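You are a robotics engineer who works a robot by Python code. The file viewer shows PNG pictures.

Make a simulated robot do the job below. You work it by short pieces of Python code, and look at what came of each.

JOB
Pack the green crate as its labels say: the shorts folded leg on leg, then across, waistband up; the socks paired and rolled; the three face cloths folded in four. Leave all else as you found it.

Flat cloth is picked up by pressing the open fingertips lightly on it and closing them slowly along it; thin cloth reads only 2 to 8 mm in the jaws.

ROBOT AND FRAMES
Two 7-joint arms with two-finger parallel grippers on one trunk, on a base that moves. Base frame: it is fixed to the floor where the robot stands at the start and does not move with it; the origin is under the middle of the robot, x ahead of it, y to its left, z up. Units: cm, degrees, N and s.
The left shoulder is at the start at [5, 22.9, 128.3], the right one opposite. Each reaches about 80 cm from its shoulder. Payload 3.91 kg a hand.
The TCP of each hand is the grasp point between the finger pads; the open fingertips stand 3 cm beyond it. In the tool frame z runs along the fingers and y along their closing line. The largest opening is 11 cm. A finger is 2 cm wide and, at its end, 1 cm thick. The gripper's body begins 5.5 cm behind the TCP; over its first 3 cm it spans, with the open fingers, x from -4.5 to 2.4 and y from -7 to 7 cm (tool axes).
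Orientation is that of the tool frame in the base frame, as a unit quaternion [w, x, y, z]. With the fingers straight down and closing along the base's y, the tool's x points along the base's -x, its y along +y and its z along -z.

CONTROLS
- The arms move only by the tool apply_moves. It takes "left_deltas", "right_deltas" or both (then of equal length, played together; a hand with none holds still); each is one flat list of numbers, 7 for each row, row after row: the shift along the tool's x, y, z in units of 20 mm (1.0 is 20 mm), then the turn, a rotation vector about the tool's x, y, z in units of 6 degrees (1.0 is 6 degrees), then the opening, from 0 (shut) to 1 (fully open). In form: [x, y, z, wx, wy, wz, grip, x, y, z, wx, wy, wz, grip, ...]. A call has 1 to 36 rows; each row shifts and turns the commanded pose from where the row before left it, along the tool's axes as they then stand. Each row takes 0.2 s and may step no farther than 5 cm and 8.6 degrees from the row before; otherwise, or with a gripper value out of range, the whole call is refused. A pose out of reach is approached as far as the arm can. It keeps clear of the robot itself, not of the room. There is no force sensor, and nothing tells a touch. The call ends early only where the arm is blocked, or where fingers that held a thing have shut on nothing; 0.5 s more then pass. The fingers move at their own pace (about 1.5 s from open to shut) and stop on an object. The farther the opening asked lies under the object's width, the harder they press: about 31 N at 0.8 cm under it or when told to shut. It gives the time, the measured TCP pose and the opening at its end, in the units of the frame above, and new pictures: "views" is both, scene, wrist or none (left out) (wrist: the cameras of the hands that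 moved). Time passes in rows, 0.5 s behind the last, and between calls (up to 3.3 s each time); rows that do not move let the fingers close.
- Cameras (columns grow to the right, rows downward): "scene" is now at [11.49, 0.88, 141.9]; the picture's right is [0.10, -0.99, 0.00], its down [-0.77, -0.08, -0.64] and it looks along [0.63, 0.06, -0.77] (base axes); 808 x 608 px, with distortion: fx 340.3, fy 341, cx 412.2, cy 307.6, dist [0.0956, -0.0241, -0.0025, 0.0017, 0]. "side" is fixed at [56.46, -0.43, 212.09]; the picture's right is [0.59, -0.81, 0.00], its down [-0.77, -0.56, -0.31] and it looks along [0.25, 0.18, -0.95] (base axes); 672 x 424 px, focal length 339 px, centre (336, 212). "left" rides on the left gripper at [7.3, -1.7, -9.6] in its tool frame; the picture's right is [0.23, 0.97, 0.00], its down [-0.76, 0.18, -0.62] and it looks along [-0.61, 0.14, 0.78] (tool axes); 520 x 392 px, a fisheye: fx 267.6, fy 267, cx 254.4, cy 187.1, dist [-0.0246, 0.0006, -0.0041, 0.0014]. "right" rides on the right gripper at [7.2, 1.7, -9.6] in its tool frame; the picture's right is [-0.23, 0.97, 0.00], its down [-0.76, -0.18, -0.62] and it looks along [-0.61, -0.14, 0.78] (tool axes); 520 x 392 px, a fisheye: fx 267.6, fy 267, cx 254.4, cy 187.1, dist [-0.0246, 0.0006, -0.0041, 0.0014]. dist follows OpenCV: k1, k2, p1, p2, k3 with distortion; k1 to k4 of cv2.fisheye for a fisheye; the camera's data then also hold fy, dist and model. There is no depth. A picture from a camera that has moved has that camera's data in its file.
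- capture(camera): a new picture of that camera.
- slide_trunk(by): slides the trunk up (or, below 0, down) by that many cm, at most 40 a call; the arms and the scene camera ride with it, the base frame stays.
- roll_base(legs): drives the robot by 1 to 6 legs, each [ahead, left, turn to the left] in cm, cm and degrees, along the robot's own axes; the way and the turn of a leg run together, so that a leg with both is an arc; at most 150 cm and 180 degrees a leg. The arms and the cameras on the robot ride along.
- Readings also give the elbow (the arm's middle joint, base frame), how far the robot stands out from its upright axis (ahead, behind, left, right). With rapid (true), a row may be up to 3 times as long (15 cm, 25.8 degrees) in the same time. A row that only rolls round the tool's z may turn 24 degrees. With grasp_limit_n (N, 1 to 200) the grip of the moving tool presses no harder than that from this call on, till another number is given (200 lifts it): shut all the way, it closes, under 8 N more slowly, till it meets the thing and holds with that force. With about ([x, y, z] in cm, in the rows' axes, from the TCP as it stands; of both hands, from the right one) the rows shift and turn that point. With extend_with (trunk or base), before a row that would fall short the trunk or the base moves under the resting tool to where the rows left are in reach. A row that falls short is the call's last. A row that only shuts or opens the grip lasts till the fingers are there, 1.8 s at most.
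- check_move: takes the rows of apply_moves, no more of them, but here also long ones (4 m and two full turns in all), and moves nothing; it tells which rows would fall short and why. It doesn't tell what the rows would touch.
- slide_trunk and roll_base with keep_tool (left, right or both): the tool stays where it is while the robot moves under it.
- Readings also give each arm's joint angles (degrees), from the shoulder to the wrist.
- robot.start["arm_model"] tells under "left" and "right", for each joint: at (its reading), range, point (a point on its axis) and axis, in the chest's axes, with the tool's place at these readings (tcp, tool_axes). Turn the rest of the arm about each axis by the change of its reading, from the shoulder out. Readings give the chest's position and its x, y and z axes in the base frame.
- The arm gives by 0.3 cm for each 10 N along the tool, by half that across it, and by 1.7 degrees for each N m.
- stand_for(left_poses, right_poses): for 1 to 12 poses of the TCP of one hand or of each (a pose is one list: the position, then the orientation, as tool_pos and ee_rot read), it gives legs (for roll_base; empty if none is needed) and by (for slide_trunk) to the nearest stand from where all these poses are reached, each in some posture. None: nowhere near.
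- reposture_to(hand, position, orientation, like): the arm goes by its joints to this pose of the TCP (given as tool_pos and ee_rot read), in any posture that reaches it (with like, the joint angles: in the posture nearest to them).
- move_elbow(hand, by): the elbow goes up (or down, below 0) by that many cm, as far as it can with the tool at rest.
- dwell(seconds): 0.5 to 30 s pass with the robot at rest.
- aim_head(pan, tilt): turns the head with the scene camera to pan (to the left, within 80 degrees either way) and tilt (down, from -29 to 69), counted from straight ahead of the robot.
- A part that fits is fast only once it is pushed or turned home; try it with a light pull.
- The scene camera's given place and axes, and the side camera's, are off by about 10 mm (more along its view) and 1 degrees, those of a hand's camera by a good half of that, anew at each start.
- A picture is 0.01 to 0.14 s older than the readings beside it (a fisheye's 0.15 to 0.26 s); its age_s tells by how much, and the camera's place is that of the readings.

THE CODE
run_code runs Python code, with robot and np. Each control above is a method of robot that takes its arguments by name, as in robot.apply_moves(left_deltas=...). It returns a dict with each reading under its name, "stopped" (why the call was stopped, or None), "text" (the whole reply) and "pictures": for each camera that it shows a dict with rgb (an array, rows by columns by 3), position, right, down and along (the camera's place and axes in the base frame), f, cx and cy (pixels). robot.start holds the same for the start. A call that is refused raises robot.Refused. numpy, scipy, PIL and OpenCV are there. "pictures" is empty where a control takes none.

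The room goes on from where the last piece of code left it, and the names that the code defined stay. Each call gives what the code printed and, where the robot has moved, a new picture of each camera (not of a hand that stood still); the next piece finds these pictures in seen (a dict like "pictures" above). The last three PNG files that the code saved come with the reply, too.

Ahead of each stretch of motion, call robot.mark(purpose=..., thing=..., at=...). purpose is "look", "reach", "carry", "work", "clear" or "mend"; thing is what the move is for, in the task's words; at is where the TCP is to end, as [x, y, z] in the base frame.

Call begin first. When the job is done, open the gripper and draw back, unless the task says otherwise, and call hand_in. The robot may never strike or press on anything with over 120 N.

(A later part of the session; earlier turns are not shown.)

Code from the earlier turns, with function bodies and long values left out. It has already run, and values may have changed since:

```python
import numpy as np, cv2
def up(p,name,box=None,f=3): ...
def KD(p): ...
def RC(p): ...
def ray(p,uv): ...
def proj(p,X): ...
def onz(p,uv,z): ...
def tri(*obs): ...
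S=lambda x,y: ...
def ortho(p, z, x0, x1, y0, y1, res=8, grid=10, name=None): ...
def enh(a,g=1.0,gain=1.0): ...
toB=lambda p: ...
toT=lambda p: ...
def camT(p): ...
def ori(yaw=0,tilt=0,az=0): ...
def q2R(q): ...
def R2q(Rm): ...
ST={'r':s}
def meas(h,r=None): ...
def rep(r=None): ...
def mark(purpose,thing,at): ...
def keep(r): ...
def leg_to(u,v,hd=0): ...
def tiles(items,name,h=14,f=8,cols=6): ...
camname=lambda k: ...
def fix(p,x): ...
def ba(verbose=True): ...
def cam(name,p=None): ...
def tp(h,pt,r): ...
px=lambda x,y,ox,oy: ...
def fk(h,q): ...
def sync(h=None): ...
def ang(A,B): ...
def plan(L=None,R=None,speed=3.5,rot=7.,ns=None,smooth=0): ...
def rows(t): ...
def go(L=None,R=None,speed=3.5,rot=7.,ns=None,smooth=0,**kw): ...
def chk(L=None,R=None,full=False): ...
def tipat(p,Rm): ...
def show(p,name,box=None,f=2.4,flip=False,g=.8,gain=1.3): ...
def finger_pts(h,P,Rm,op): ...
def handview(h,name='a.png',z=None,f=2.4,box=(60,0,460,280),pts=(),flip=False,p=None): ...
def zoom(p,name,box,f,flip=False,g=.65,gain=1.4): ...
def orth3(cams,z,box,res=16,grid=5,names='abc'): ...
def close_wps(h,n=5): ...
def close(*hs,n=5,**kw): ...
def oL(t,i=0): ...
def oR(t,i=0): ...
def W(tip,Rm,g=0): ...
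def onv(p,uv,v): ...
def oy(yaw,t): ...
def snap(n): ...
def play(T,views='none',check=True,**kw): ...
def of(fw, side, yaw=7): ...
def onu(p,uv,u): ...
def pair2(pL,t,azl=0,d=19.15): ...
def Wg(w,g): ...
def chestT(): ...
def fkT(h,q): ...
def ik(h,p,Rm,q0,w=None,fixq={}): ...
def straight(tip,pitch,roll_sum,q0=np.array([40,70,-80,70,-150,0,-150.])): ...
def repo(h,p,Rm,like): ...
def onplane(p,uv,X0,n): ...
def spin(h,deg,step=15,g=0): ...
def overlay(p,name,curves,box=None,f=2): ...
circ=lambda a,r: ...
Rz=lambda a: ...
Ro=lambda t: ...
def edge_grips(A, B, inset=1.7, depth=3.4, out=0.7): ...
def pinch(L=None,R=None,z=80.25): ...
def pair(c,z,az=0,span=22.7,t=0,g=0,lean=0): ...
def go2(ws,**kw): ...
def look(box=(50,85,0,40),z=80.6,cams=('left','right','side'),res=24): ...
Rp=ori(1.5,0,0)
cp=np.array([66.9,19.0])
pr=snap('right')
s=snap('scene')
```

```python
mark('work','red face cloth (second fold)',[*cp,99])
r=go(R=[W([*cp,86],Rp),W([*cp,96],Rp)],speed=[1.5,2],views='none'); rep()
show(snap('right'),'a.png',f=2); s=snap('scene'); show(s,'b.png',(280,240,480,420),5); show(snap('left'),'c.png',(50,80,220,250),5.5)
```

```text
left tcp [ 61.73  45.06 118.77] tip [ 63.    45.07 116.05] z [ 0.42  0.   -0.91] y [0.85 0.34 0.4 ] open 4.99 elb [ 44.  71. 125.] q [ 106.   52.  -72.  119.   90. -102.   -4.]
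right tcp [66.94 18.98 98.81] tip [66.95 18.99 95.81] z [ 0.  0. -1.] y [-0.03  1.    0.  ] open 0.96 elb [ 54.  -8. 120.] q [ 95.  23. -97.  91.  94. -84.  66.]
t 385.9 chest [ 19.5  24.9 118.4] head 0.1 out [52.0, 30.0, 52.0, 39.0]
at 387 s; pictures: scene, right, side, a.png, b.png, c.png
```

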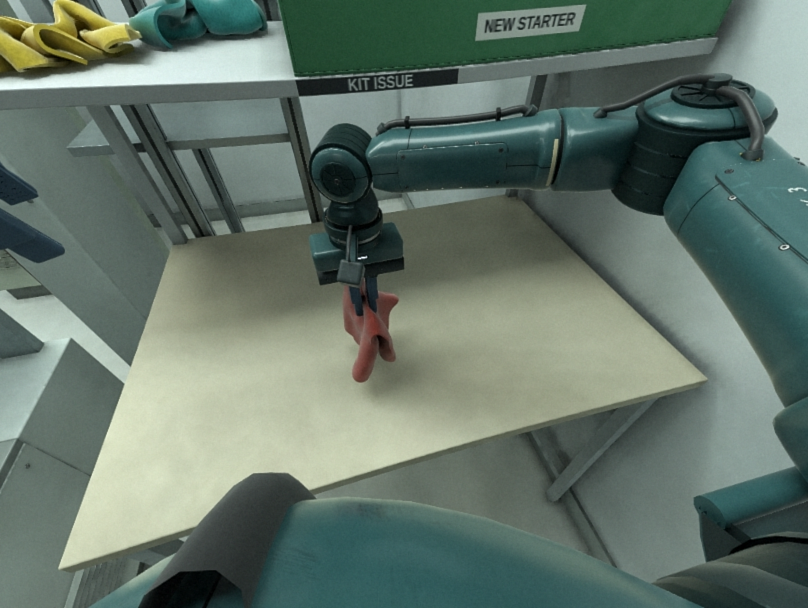

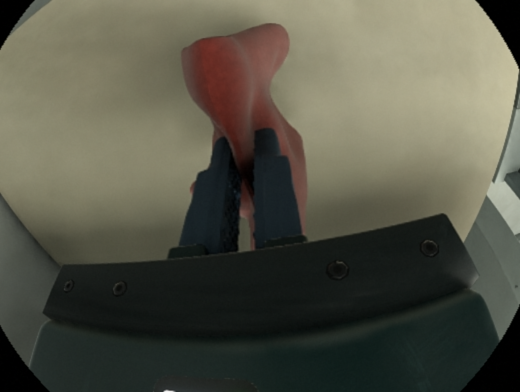

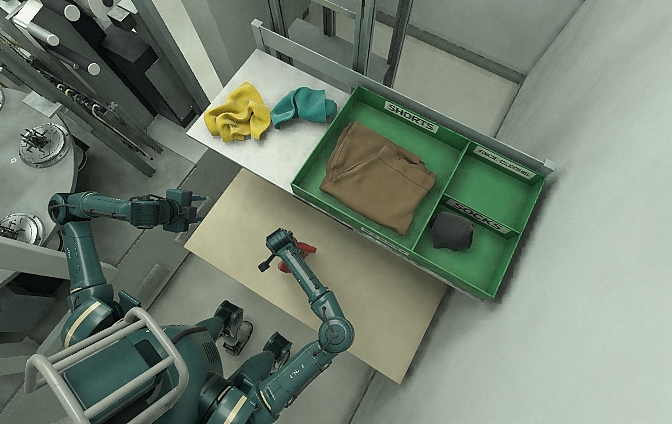

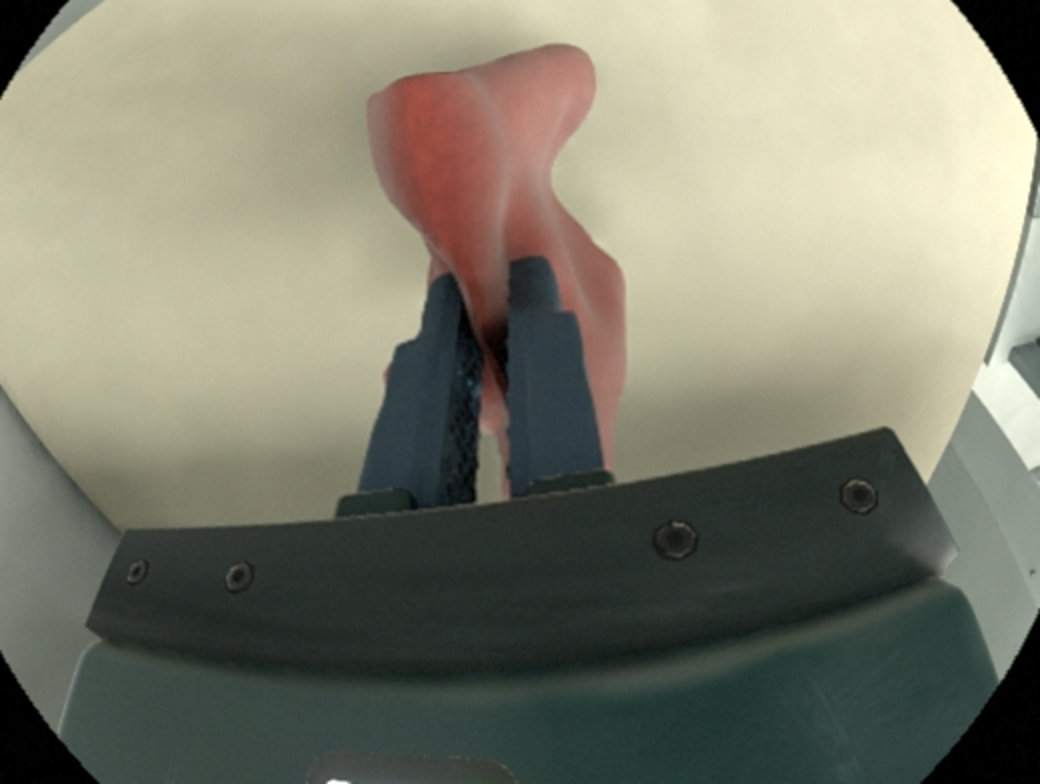

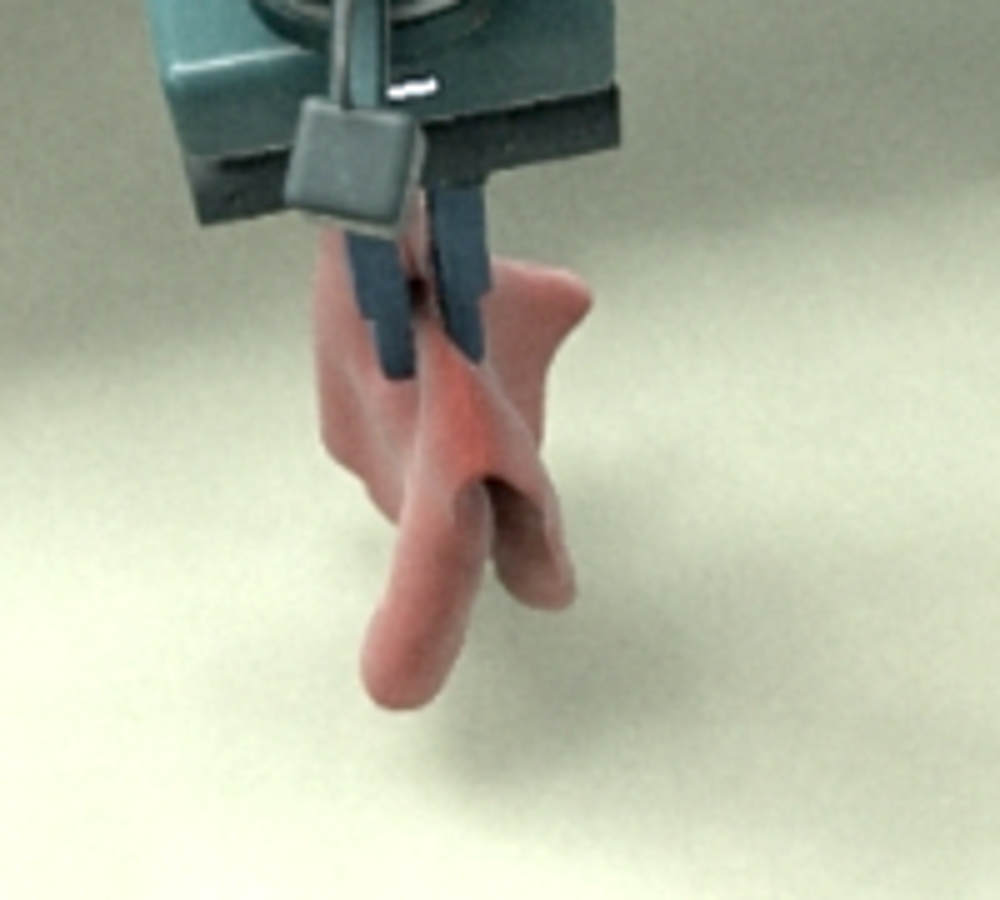

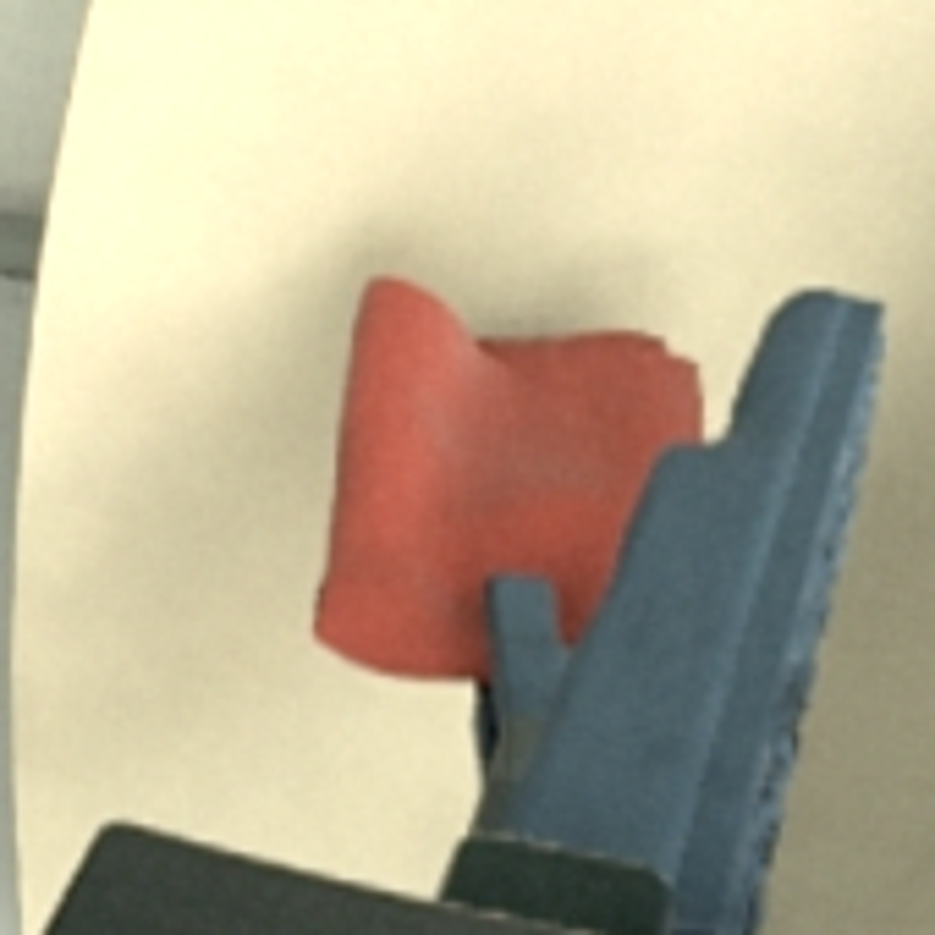

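```python
def to_crate(first):
    mark('carry',first+' face cloth to its bay',[83,10,143])
    r=go(R=[W([67,12,114],ori(35,15,-20)),W([68,3,131],ori(70,45,-20))],speed=3.8,smooth=1,views='none')
    r=keep(robot.slide_trunk(by=10)); sync()
    r=keep(robot.roll_base(legs=[leg_to(30.5,13,20)])); sync(); rep(); return r
r=to_crate('red')
s=snap('scene'); show(s,'a.png',f=1.5); show(snap('right'),'b.png',f=2)
```

```text
STOPPED stopped in leg 1: the robot was blocked (the scanner: something stands in the base's way); the commanded pose is now the measured one
left tcp [ 63.13  46.23 128.77] tip [ 64.34  46.59 126.05] z [ 0.4   0.12 -0.91] y [0.72 0.56 0.4 ] open 4.99 elb [ 39.  66. 135.] q [ 106.   52.  -72.  119.   90. -102.   -4.]
right tcp [ 78.78   7.65 142.88] tip [ 80.9    7.51 140.76] z [ 0.71 -0.05 -0.71] y [-0.7   0.05 -0.71] open 0.87 elb [ 62. -19. 145.] q [ 134.   42.  -90.  104.   84. -103.  -14.]
t 397.9 chest [ 28.2  15.1 128.4] head 16.3 out [50.0, 30.0, 52.0, 48.0]
at 398 s; pictures: scene, right, left, side, a.png, b.png
```

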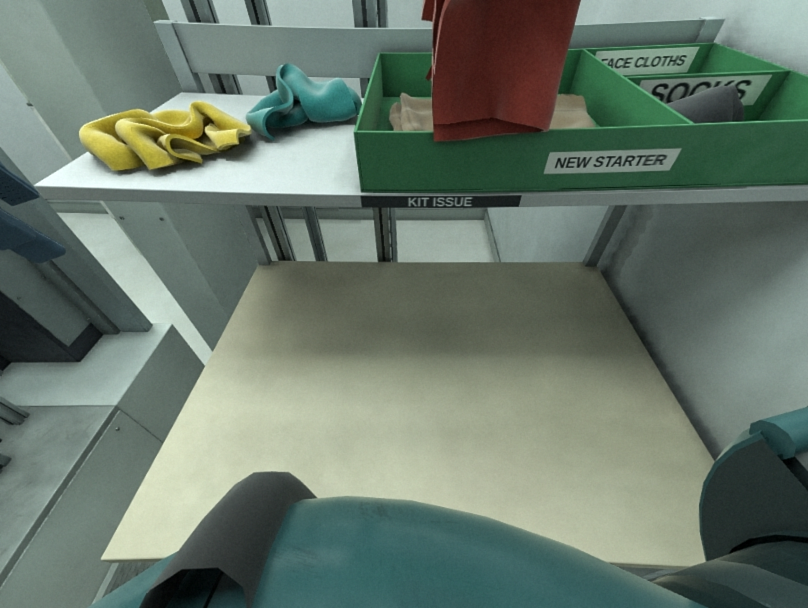

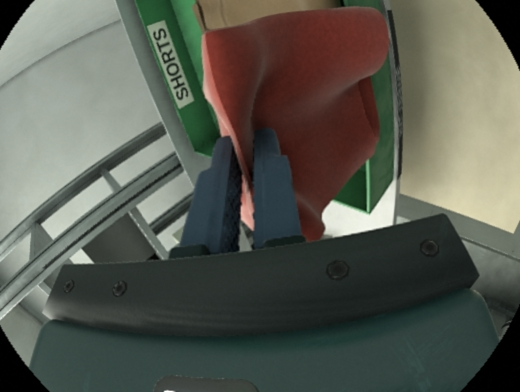

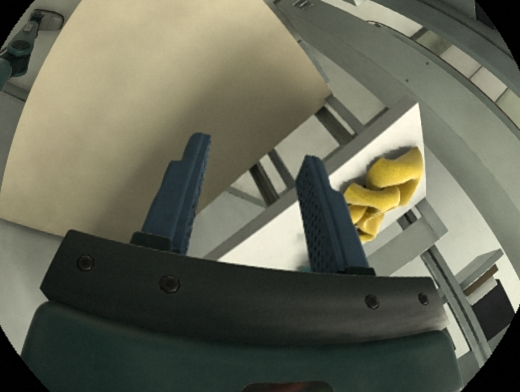

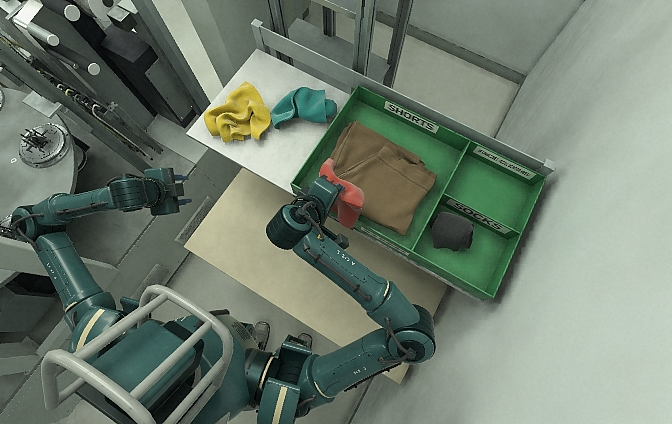

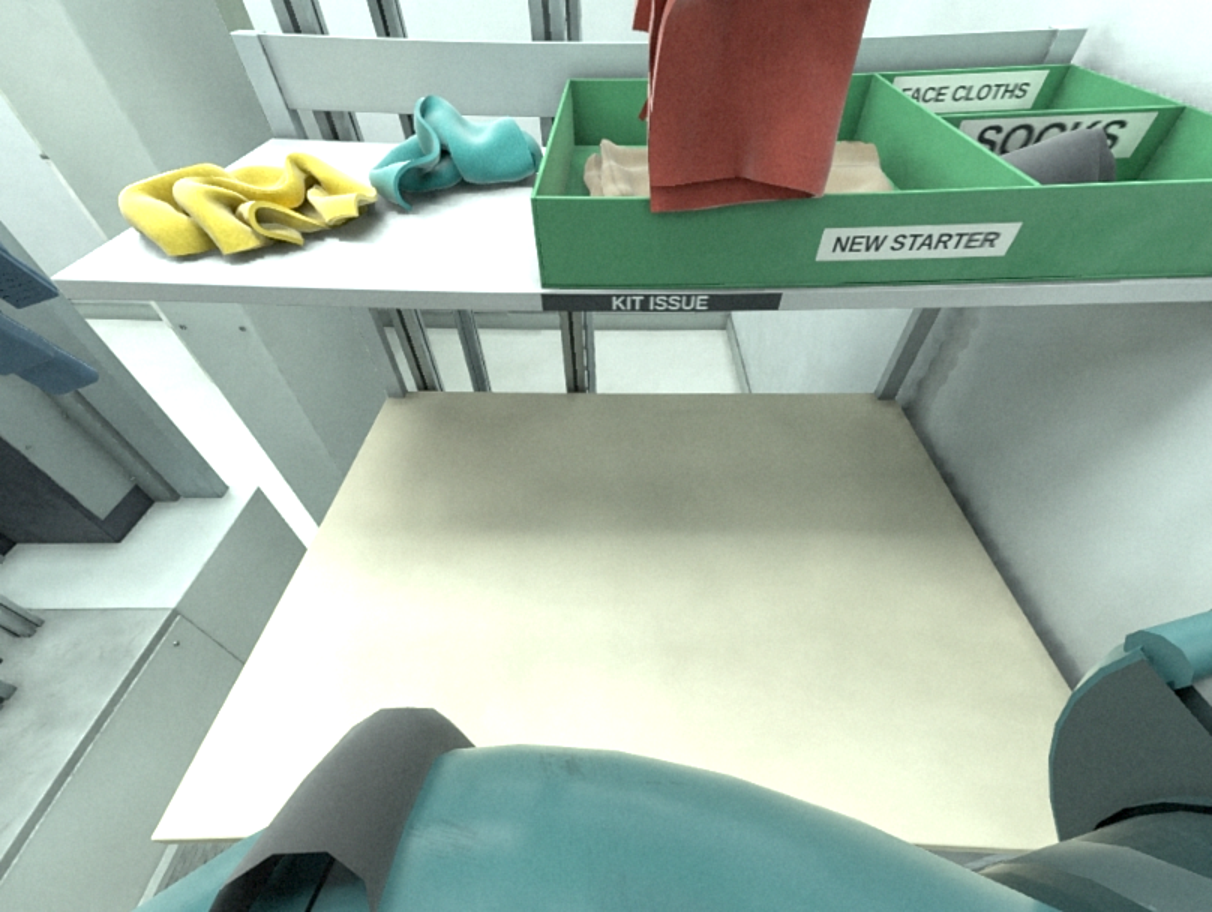

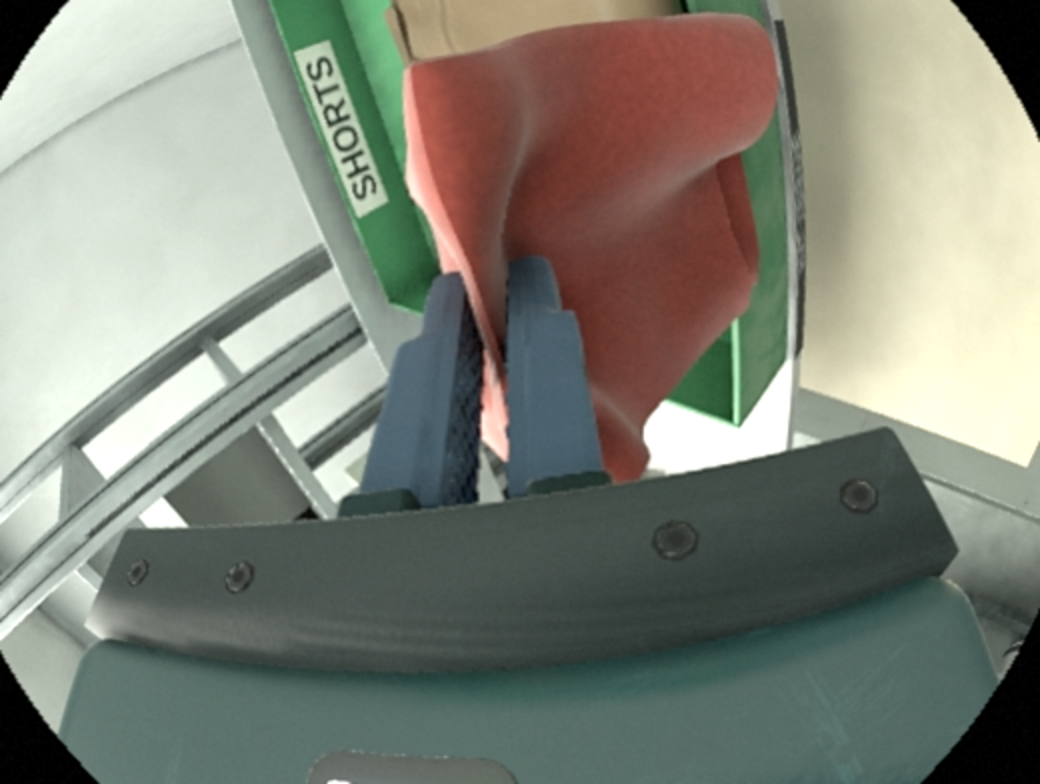

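```python
s=snap('scene'); rr=snap('right'); sd=snap('side')
ms=zoom(s,'a.png',(400,0,610,160),5); mr=zoom(rr,'b.png',(170,0,420,260),3.8); md=zoom(sd,'c.png',(300,150,390,240),10)
```

```text
at 398 s; pictures: a.png, b.png, c.png
```

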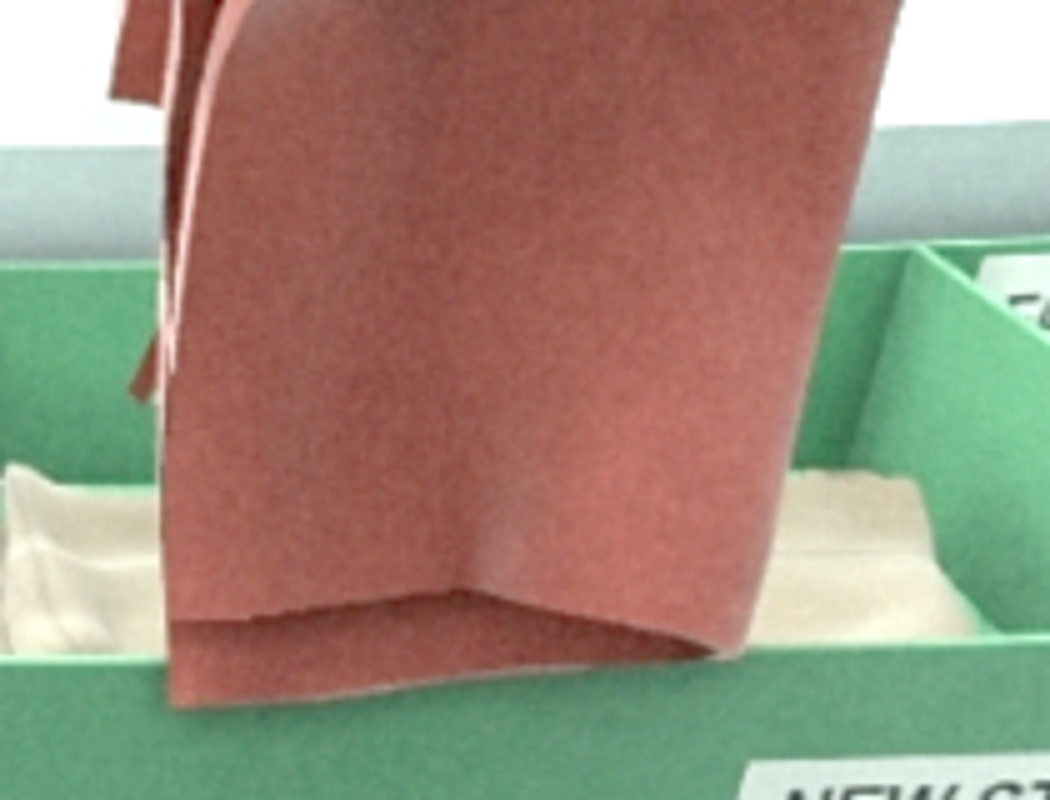

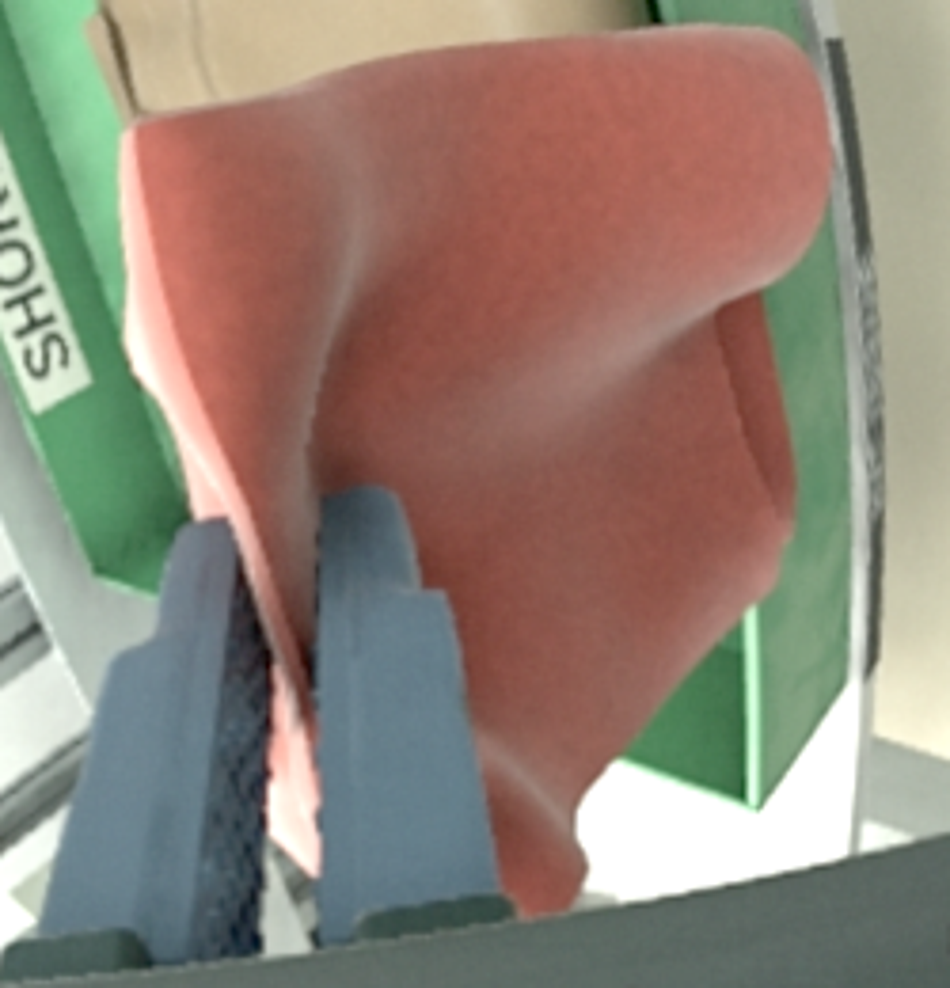

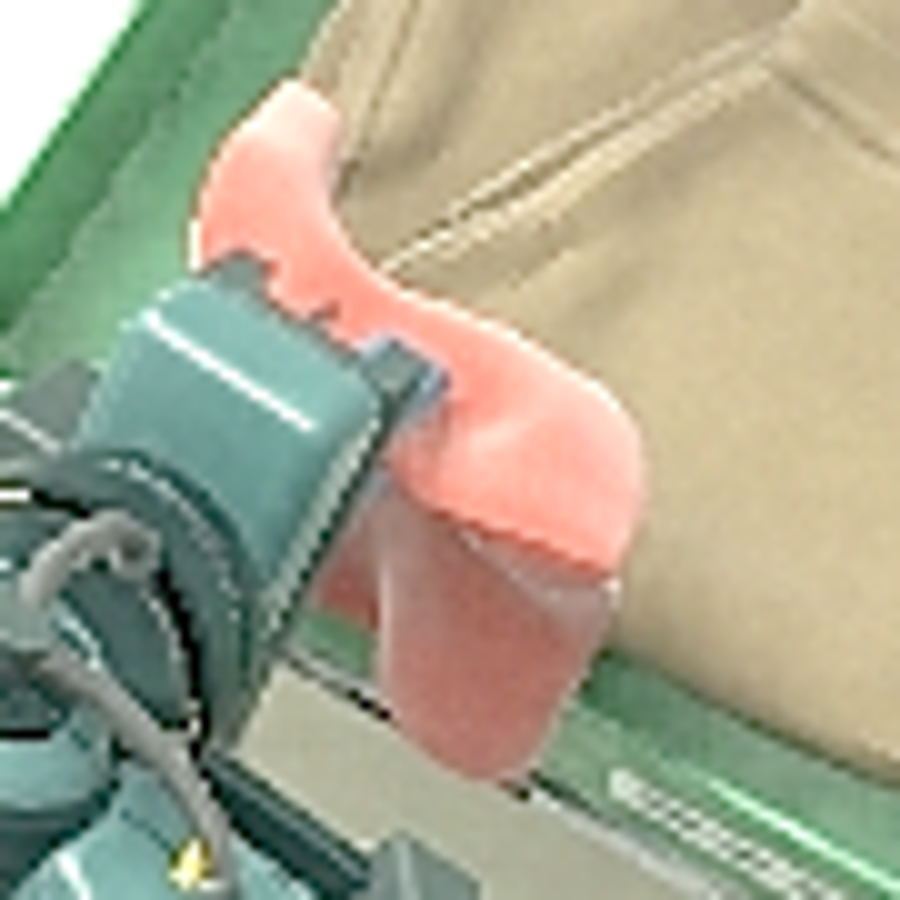

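```python
print('near half, right bottom',tri((s,ms(735,655)),(sd,md(490,775))),tri((s,ms(735,655)),(rr,mr(800,70))))
print('near half, left bottom',tri((s,ms(172,705)),(rr,mr(795,500))))
print('fold right end',tri((sd,md(612,588)),(rr,mr(130,125))))
print('far half outer ply left corner',tri((s,ms(110,98)),(sd,md(295,82))))
print('far half inner ply left corner',[onv(s,ms(135,398),v) for v in(12,13,14)])
```

```text
near half, right bottom (array([ 77.31,   2.21, 129.97]), [array([-2.6, -0.9]), array([0.7, 0.9])]) (array([ 77.14,   2.2 , 130.01]), [array([-2. , -0.7]), array([ 0.8, -2.7])])
near half, left bottom (array([ 79.35,  12.83, 128.07]), [array([2.9, 2.6]), array([-1.8,  4.2])])
fold right end (array([ 79.42,   1.06, 142.  ]), [array([-0.2, -0.2]), array([-0.2, -1.4])])
far half outer ply left corner (array([ 88.48,  14.75, 136.91]), [array([-0.3, -0.1]), array([0.1, 0.1])])
far half inner ply left corner [array([205.63,  12.  , 103.99]), array([147.34,  13.  , 117.77]), array([ 89.05,  14.  , 131.55])]
at 398 s; pictures: none, as the robot has not moved
```

```python
Rb=lambda t,a=-5:ori(90+a,t,a)
Rw=[W([80,7,144.8],Rb(50)),W([95,3,144.5],Rb(60)),W([105,-10,144],Rb(68)),W([110.5,-23.5,142.8],Rb(74))]
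q0=np.array(ST['r']['right_joint angles'])
for w in Rw+[W([112,-24.5,137],Rb(70)),W([108,-24.5,129],Rb(52)),W([104,-24.5,125],Rb(28))]:
    o=ik('right',np.array(w[0],float),w[1],q0); q0=o[0]; print(o)
mark('carry','red face cloth to its bay',Rw[-1][0])
r=go(R=Rw[:3],speed=[2,3.5,3.5],smooth=1,views='none'); rep()
s=snap('scene'); rr=snap('right'); sd=snap('side')
ms=zoom(s,'a.png',(500,0,808,160),3.5); mr=zoom(rr,'b.png',(100,0,470,260),2.8); md=zoom(sd,'c.png',(400,110,560,260),6)
```

```text
(array([ 138.,   41.,  -89.,  103.,   82., -105.,  -15.]), np.float64(0.0), np.float64(0.0), array([ 61., -19., 147.]))
(array([130.,  44., -97.,  88.,  65., -84., -29.]), np.float64(0.0), np.float64(0.0), array([ 63., -19., 144.]))
(array([125.,  53., -99.,  74.,  59., -62., -45.]), np.float64(0.0), np.float64(0.0), array([ 62., -24., 140.]))
(array([119.,  58., -97.,  53.,  68., -42., -68.]), np.float64(0.0), np.float64(0.0), array([ 62., -25., 137.]))
(array([113.,  57., -97.,  49.,  72., -40., -70.]), np.float64(0.0), np.float64(0.0), array([ 63., -25., 135.]))
(array([112.,  61., -99.,  55.,  78., -55., -72.]), np.float64(0.0), np.float64(0.0), array([ 62., -26., 135.]))
(array([111.,  50., -97.,  35.,  88., -79., -85.]), np.float64(0.0), np.float64(0.0), array([ 65., -22., 136.]))
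left tcp [ 63.1   46.25 128.77] tip [ 64.32  46.61 126.05] z [ 0.4   0.12 -0.91] y [0.72 0.56 0.4 ] open 4.99 elb [ 39.  66. 135.] q [ 106.   52.  -72.  119.   90. -102.   -4.]
right tcp [102.13  -9.87 145.16] tip [104.91 -10.12 144.05] z [ 0.92 -0.08 -0.37] y [-0.37  0.03 -0.93] open 0.84 elb [ 62. -24. 139.] q [123.  54. -96.  74.  58. -63. -45.]
t 401.0 chest [ 28.2  15.1 128.4] head 16.3 out [68.0, 30.0, 52.0, 53.0]
at 401 s; pictures: scene, right, side, a.png, b.png, c.png
```

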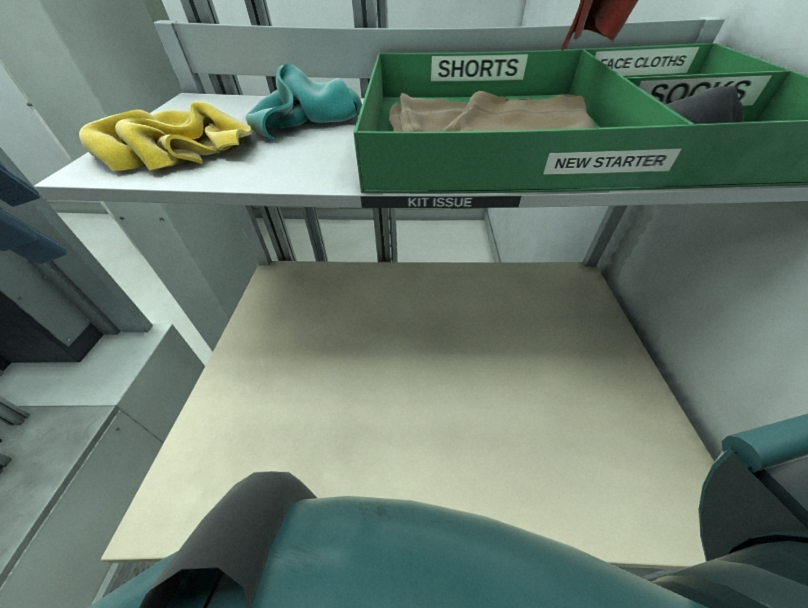

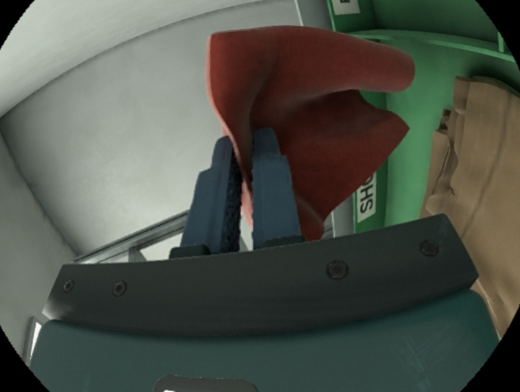

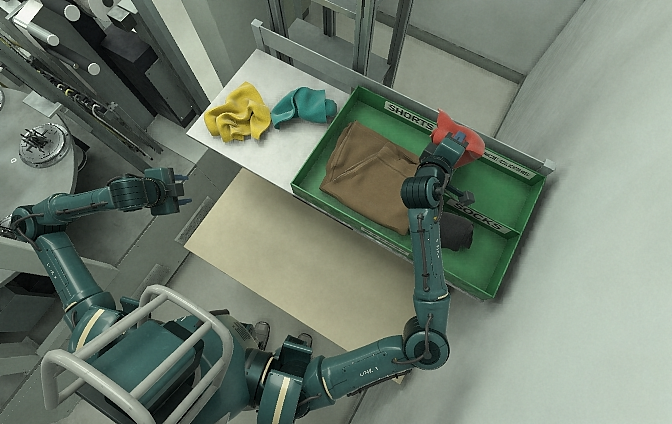

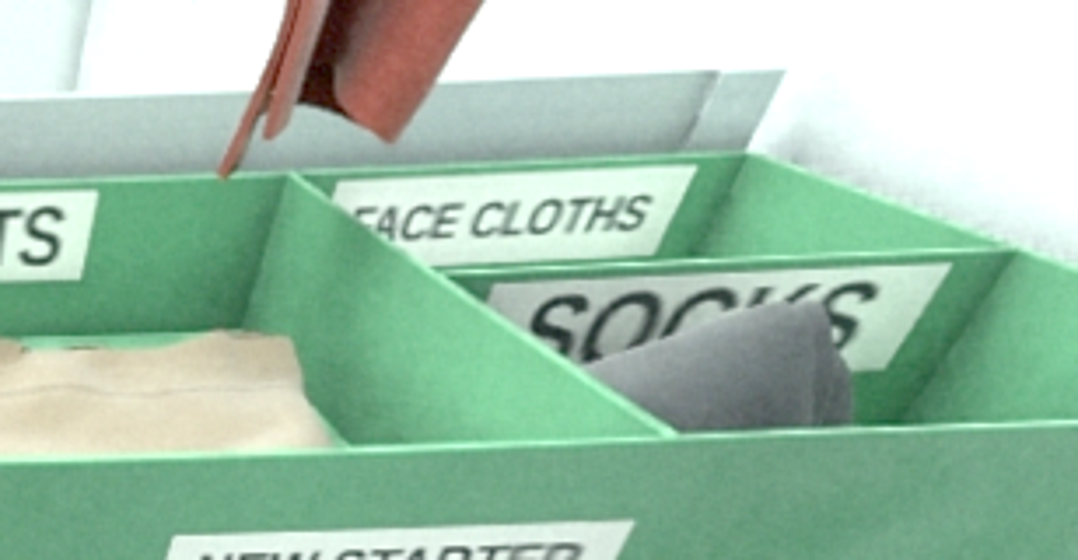

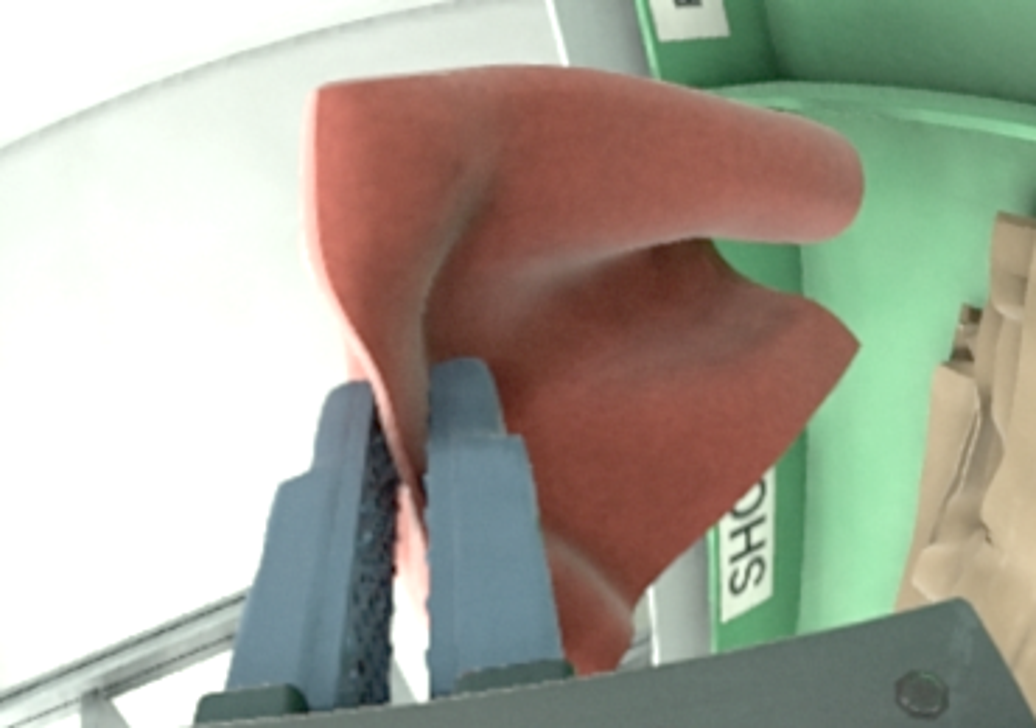

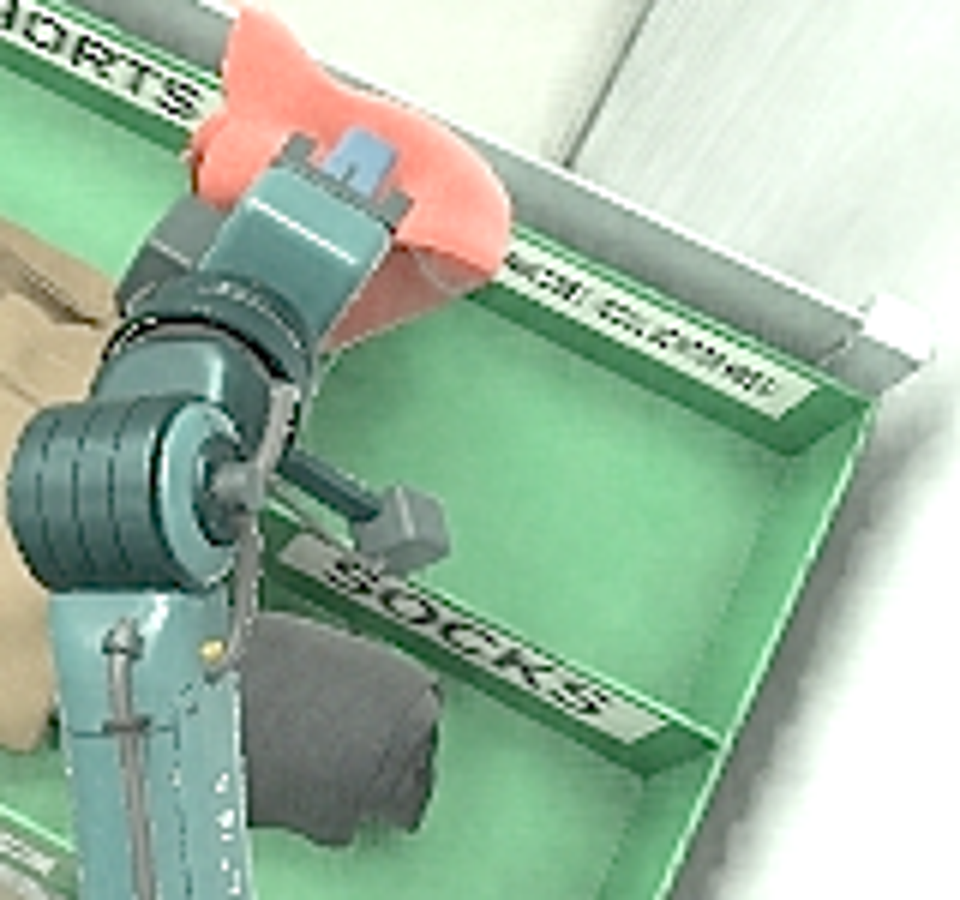

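```python
print('rail top right',tri((s,ms(718,71)),(sd,md(862,316))))
print('post top',tri((s,ms(783,71)),(sd,md(925,358))))
print('crate back right',tri((s,ms(752,154)),(sd,md(876,402))))
print('divider right',tri((s,ms(1012,248)),(sd,md(720,743))))
print('near half right bottom',tri((s,ms(390,142)),(rr,mr(860,180))))
print('near half left bottom',tri((s,ms(270,138)),(rr,mr(860,345))),tri((s,ms(224,177)),(rr,mr(860,345))))
print('fold right end',tri((sd,md(503,270)),(rr,mr(315,90))))
```

```text
rail top right (array([118.28, -32.78, 131.8 ]), [array([-1.4, -0.3]), array([0.4, 0.7])])
post top (array([117.92, -35.75, 131.72]), [array([-0.4, -0.1]), array([0.1, 0.2])])
crate back right (array([116.96, -35.68, 128.79]), [array([-0.4, -0.1]), array([0.1, 0.2])])
divider right (array([ 98.58, -35.41, 128.94]), [array([0.4, 0. ]), array([-0.1, -0.2])])
near half right bottom (array([104.09, -12.55, 132.23]), [array([-0.9, -1. ]), array([ 1.6, -2.1])])
near half left bottom (array([104.46,  -7.97, 132.32]), [array([0.1, 0.1]), array([-0.2,  0.2])]) (array([105.8 ,  -7.03, 130.8 ]), [array([0.4, 0.7]), array([-0.9,  1. ])])
fold right end (array([103.79, -16.44, 144.24]), [array([-0.1, -0. ]), array([-0.2, -0.4])])
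at 401 s; pictures: none, as the robot has not moved
```

```python
H=np.array([69.5,18,125.])
RLh=ori(-90,75,-90)
Rw=[W([92,4,144.5],Rb(50)),W([76,14,143.5],oy(90,32)),W([70,17.5,135],oy(90,15)),W(H,oy(90,4))]
Lw=[W([65,44,125],ori(-65,30,-30),.4),W([67,40,124],ori(-80,50,-70),.35),W([69.5,35,124],ori(-90,70,-90),.35),W([69.5,32,123.5],RLh,.35)]
q0=np.array(ST['r']['right_joint angles'])
for w in Rw+[W(H+[0,1,-2],ori(90,45,90))]:
    o=ik('right',np.array(w[0],float),w[1],q0); q0=o[0]; print(o)
mark('mend','red face cloth (new grip for the far bay)',Rw[-1][0])
r=go(L=Lw,R=Rw,speed=3.5,smooth=1,views='none'); rep()
s=snap('scene'); rr=snap('right'); l=snap('left')
ms=zoom(s,'a.png',(250,60,550,330),3.5); mr=zoom(rr,'b.png',(100,0,400,260),3); ml=zoom(l,'c.png',(100,0,400,300),3)
```

```text
(array([131.,  41., -94.,  84.,  74., -93., -32.]), np.float64(0.0), np.float64(0.0), array([ 63., -18., 145.]))
(array([ 137.,   29.,  -87.,   89.,  100., -108.,  -15.]), np.float64(0.0), np.float64(0.0), array([ 62., -13., 149.]))
(array([ 130.,   27.,  -87.,   96.,  114., -106.,   -2.]), np.float64(0.0), np.float64(0.0), array([ 64., -11., 147.]))
(array([119.,  30., -91., 102., 114., -98.,   0.]), np.float64(0.0), np.float64(0.0), array([ 67., -12., 142.]))
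(array([103.,  59., -84., 122., 112., -56., -11.]), np.float64(0.0), np.float64(0.0), array([ 63., -25., 133.]))
left tcp [ 69.46  34.95 124.34] tip [ 69.45  32.05 123.57] z [-0.   -0.97 -0.26] y [ 1. -0.  0.] open 3.8 elb [ 43.  64. 120.] q [ 68.  42. -56.  91. 140. -72. -65.]
right tcp [ 69.18  17.99 128.02] tip [ 69.4   17.97 125.03] z [ 0.08 -0.   -1.  ] y [-1.   -0.   -0.08] open 0.78 elb [ 65. -12. 144.] q [125.  29. -98. 103. 118. -93.  -2.]
t 405.9 chest [ 28.2  15.1 128.4] head 16.3 out [56.0, 30.0, 50.0, 42.0]
at 406 s; pictures: scene, right, left, side, a.png, b.png, c.png
```

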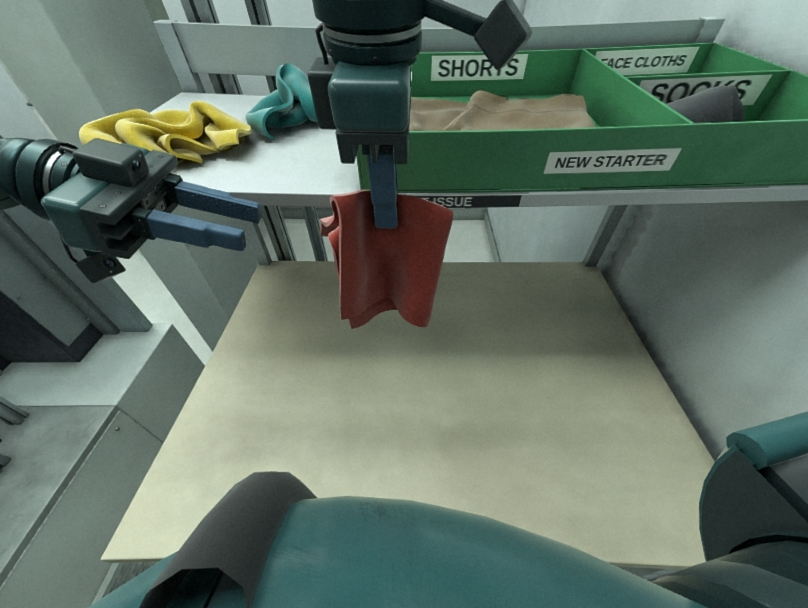

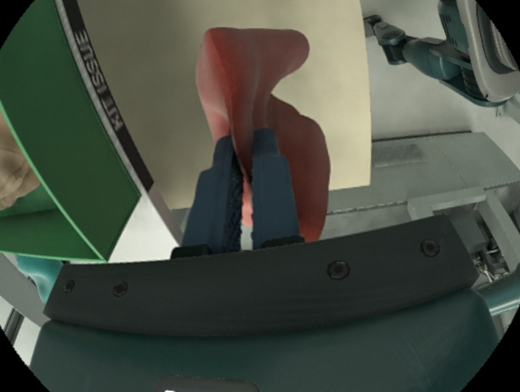

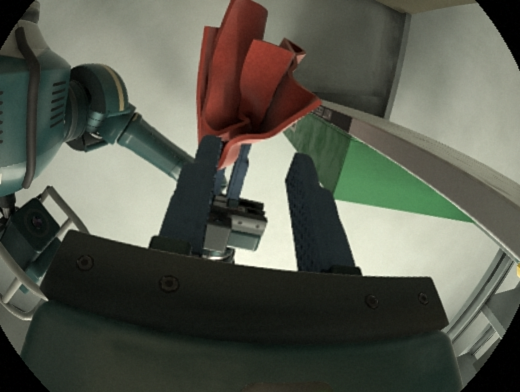

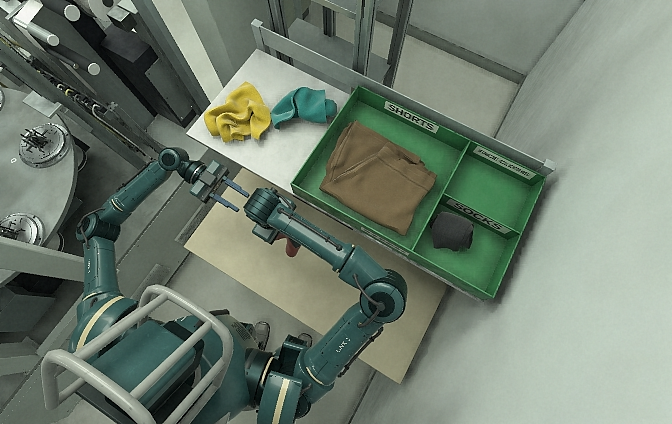

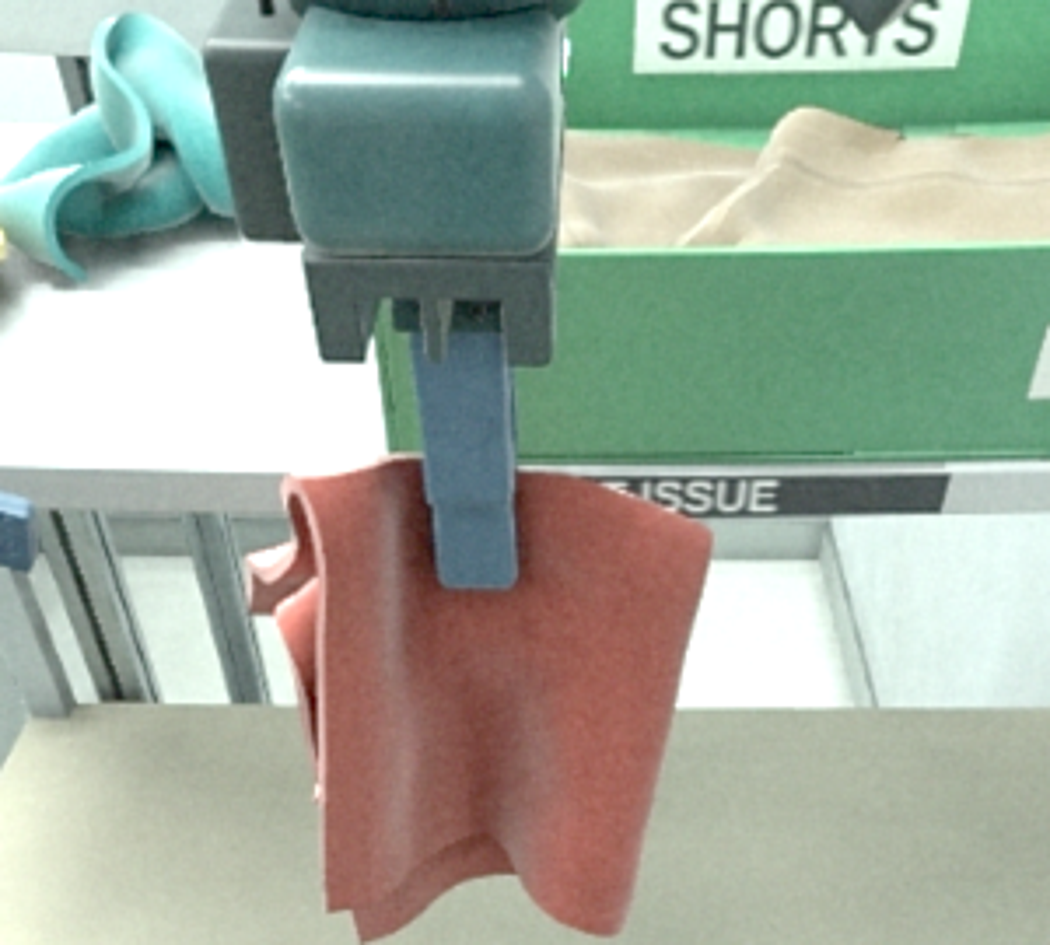

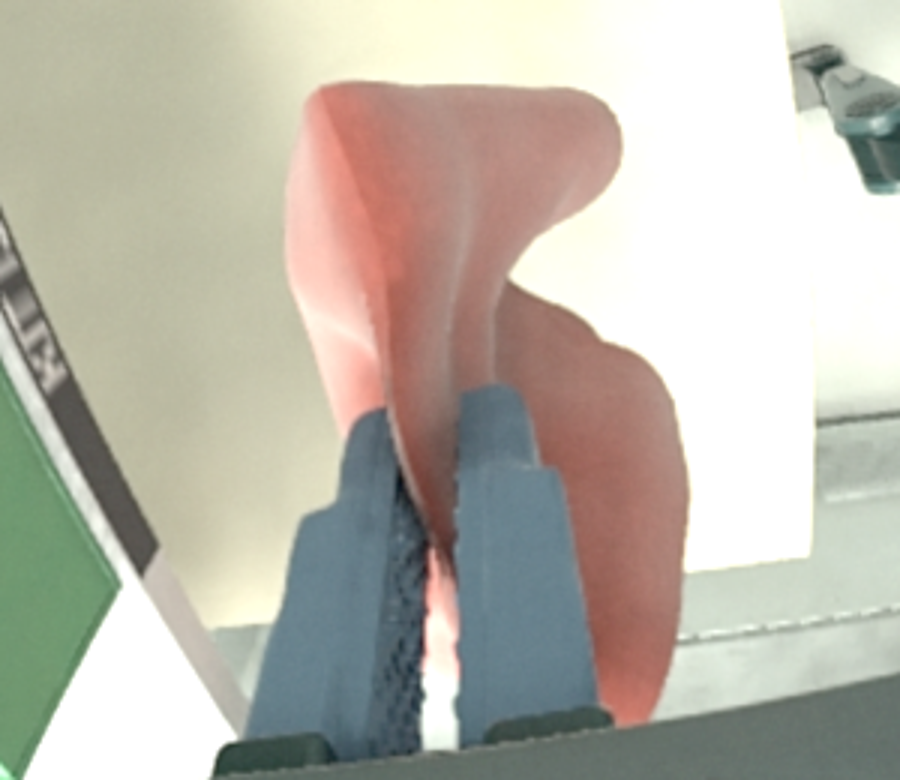

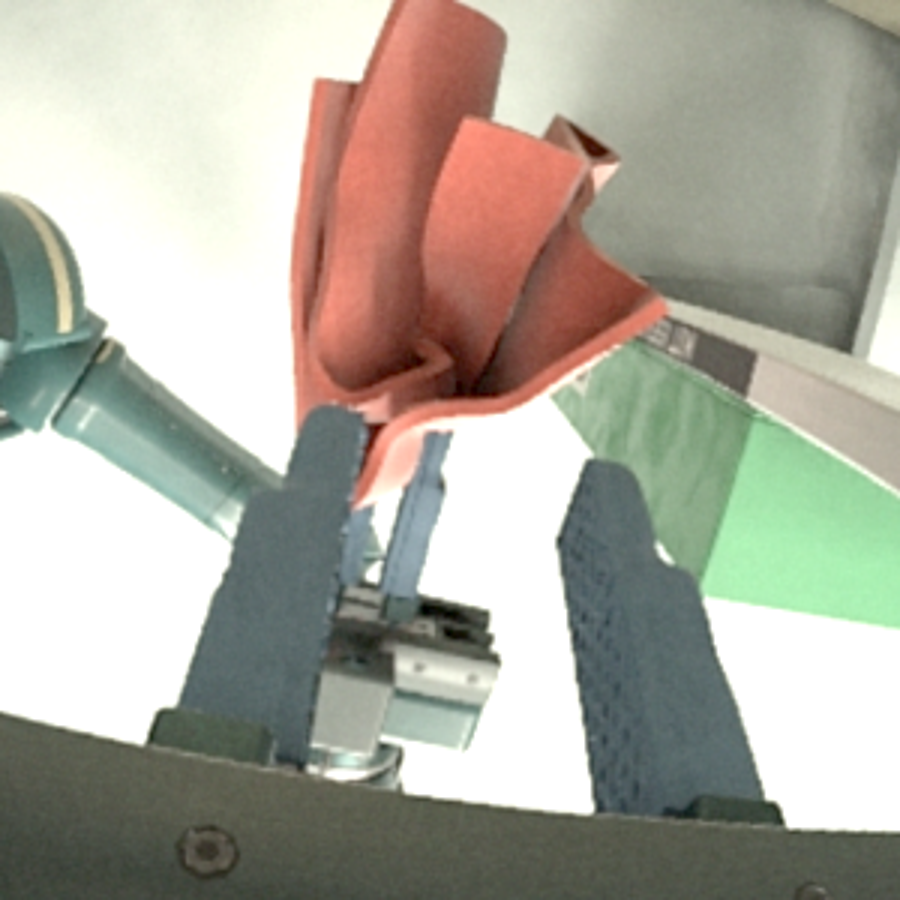

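```python
print('flared corner',tri((s,ms(252,590)),(l,ml(665,305))))
mark('mend','red face cloth (to be folded afresh)',[55,14,118])
r=keep(robot.roll_base(legs=[leg_to(13,23,0)])); sync()
r=keep(robot.slide_trunk(by=-10)); sync(); rep()
r=go(L=[W([57,36,110],ori(-90,75,-90),.4)],R=[W([57,14,114],ori(150,0,0))],speed=3,rot=8,views='none'); rep()
s=snap('scene'); rr=snap('right'); l=snap('left')
ms=zoom(s,'a.png',(230,100,500,340),4); ml=zoom(l,'b.png',(100,0,400,300),3); sd=snap('side'); md=zoom(sd,'c.png',(200,200,340,320),7)
```

```text
flared corner (array([ 74.2 ,  26.21, 120.13]), [array([0.7, 2.6]), array([1.1, 3.8])])
left tcp [ 58.38  30.72 114.4 ] tip [ 57.57  27.94 113.63] z [-0.27 -0.93 -0.26] y [ 0.96 -0.28  0.  ] open 3.8 elb [ 41.  66. 110.] q [ 68.  42. -56.  91. 140. -72. -65.]
right tcp [ 53.43  14.55 118.08] tip [ 53.62  14.48 115.09] z [ 0.06 -0.02 -1.  ] y [-0.96  0.27 -0.07] open 0.75 elb [ 41. -13. 134.] q [125.  29. -98. 102. 118. -93.  -2.]
t 410.1 chest [ 13.2  23.1 118.3] head 0.4 out [56.0, 30.0, 50.0, 42.0]
left tcp [ 56.95  38.89 110.68] tip [ 56.94  35.99 109.9 ] z [-0.   -0.97 -0.26] y [ 1. -0.  0.] open 4.41 elb [ 32.  73. 111.] q [ 56.  62. -52. 104. 143. -60. -68.]
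right tcp [ 57.05  14.04 116.96] tip [ 57.06  14.03 113.96] z [ 0. -0. -1.] y [-0.5  -0.87  0.  ] open 0.75 elb [ 44. -12. 130.] q [ 114.   28.  -90.   94.  112. -100.  -82.]
t 412.9 chest [ 13.2  23.1 118.3] head 0.4 out [52.0, 30.0, 57.0, 41.0]
at 414 s; pictures: scene, right, left, side, a.png, b.png, c.png
```

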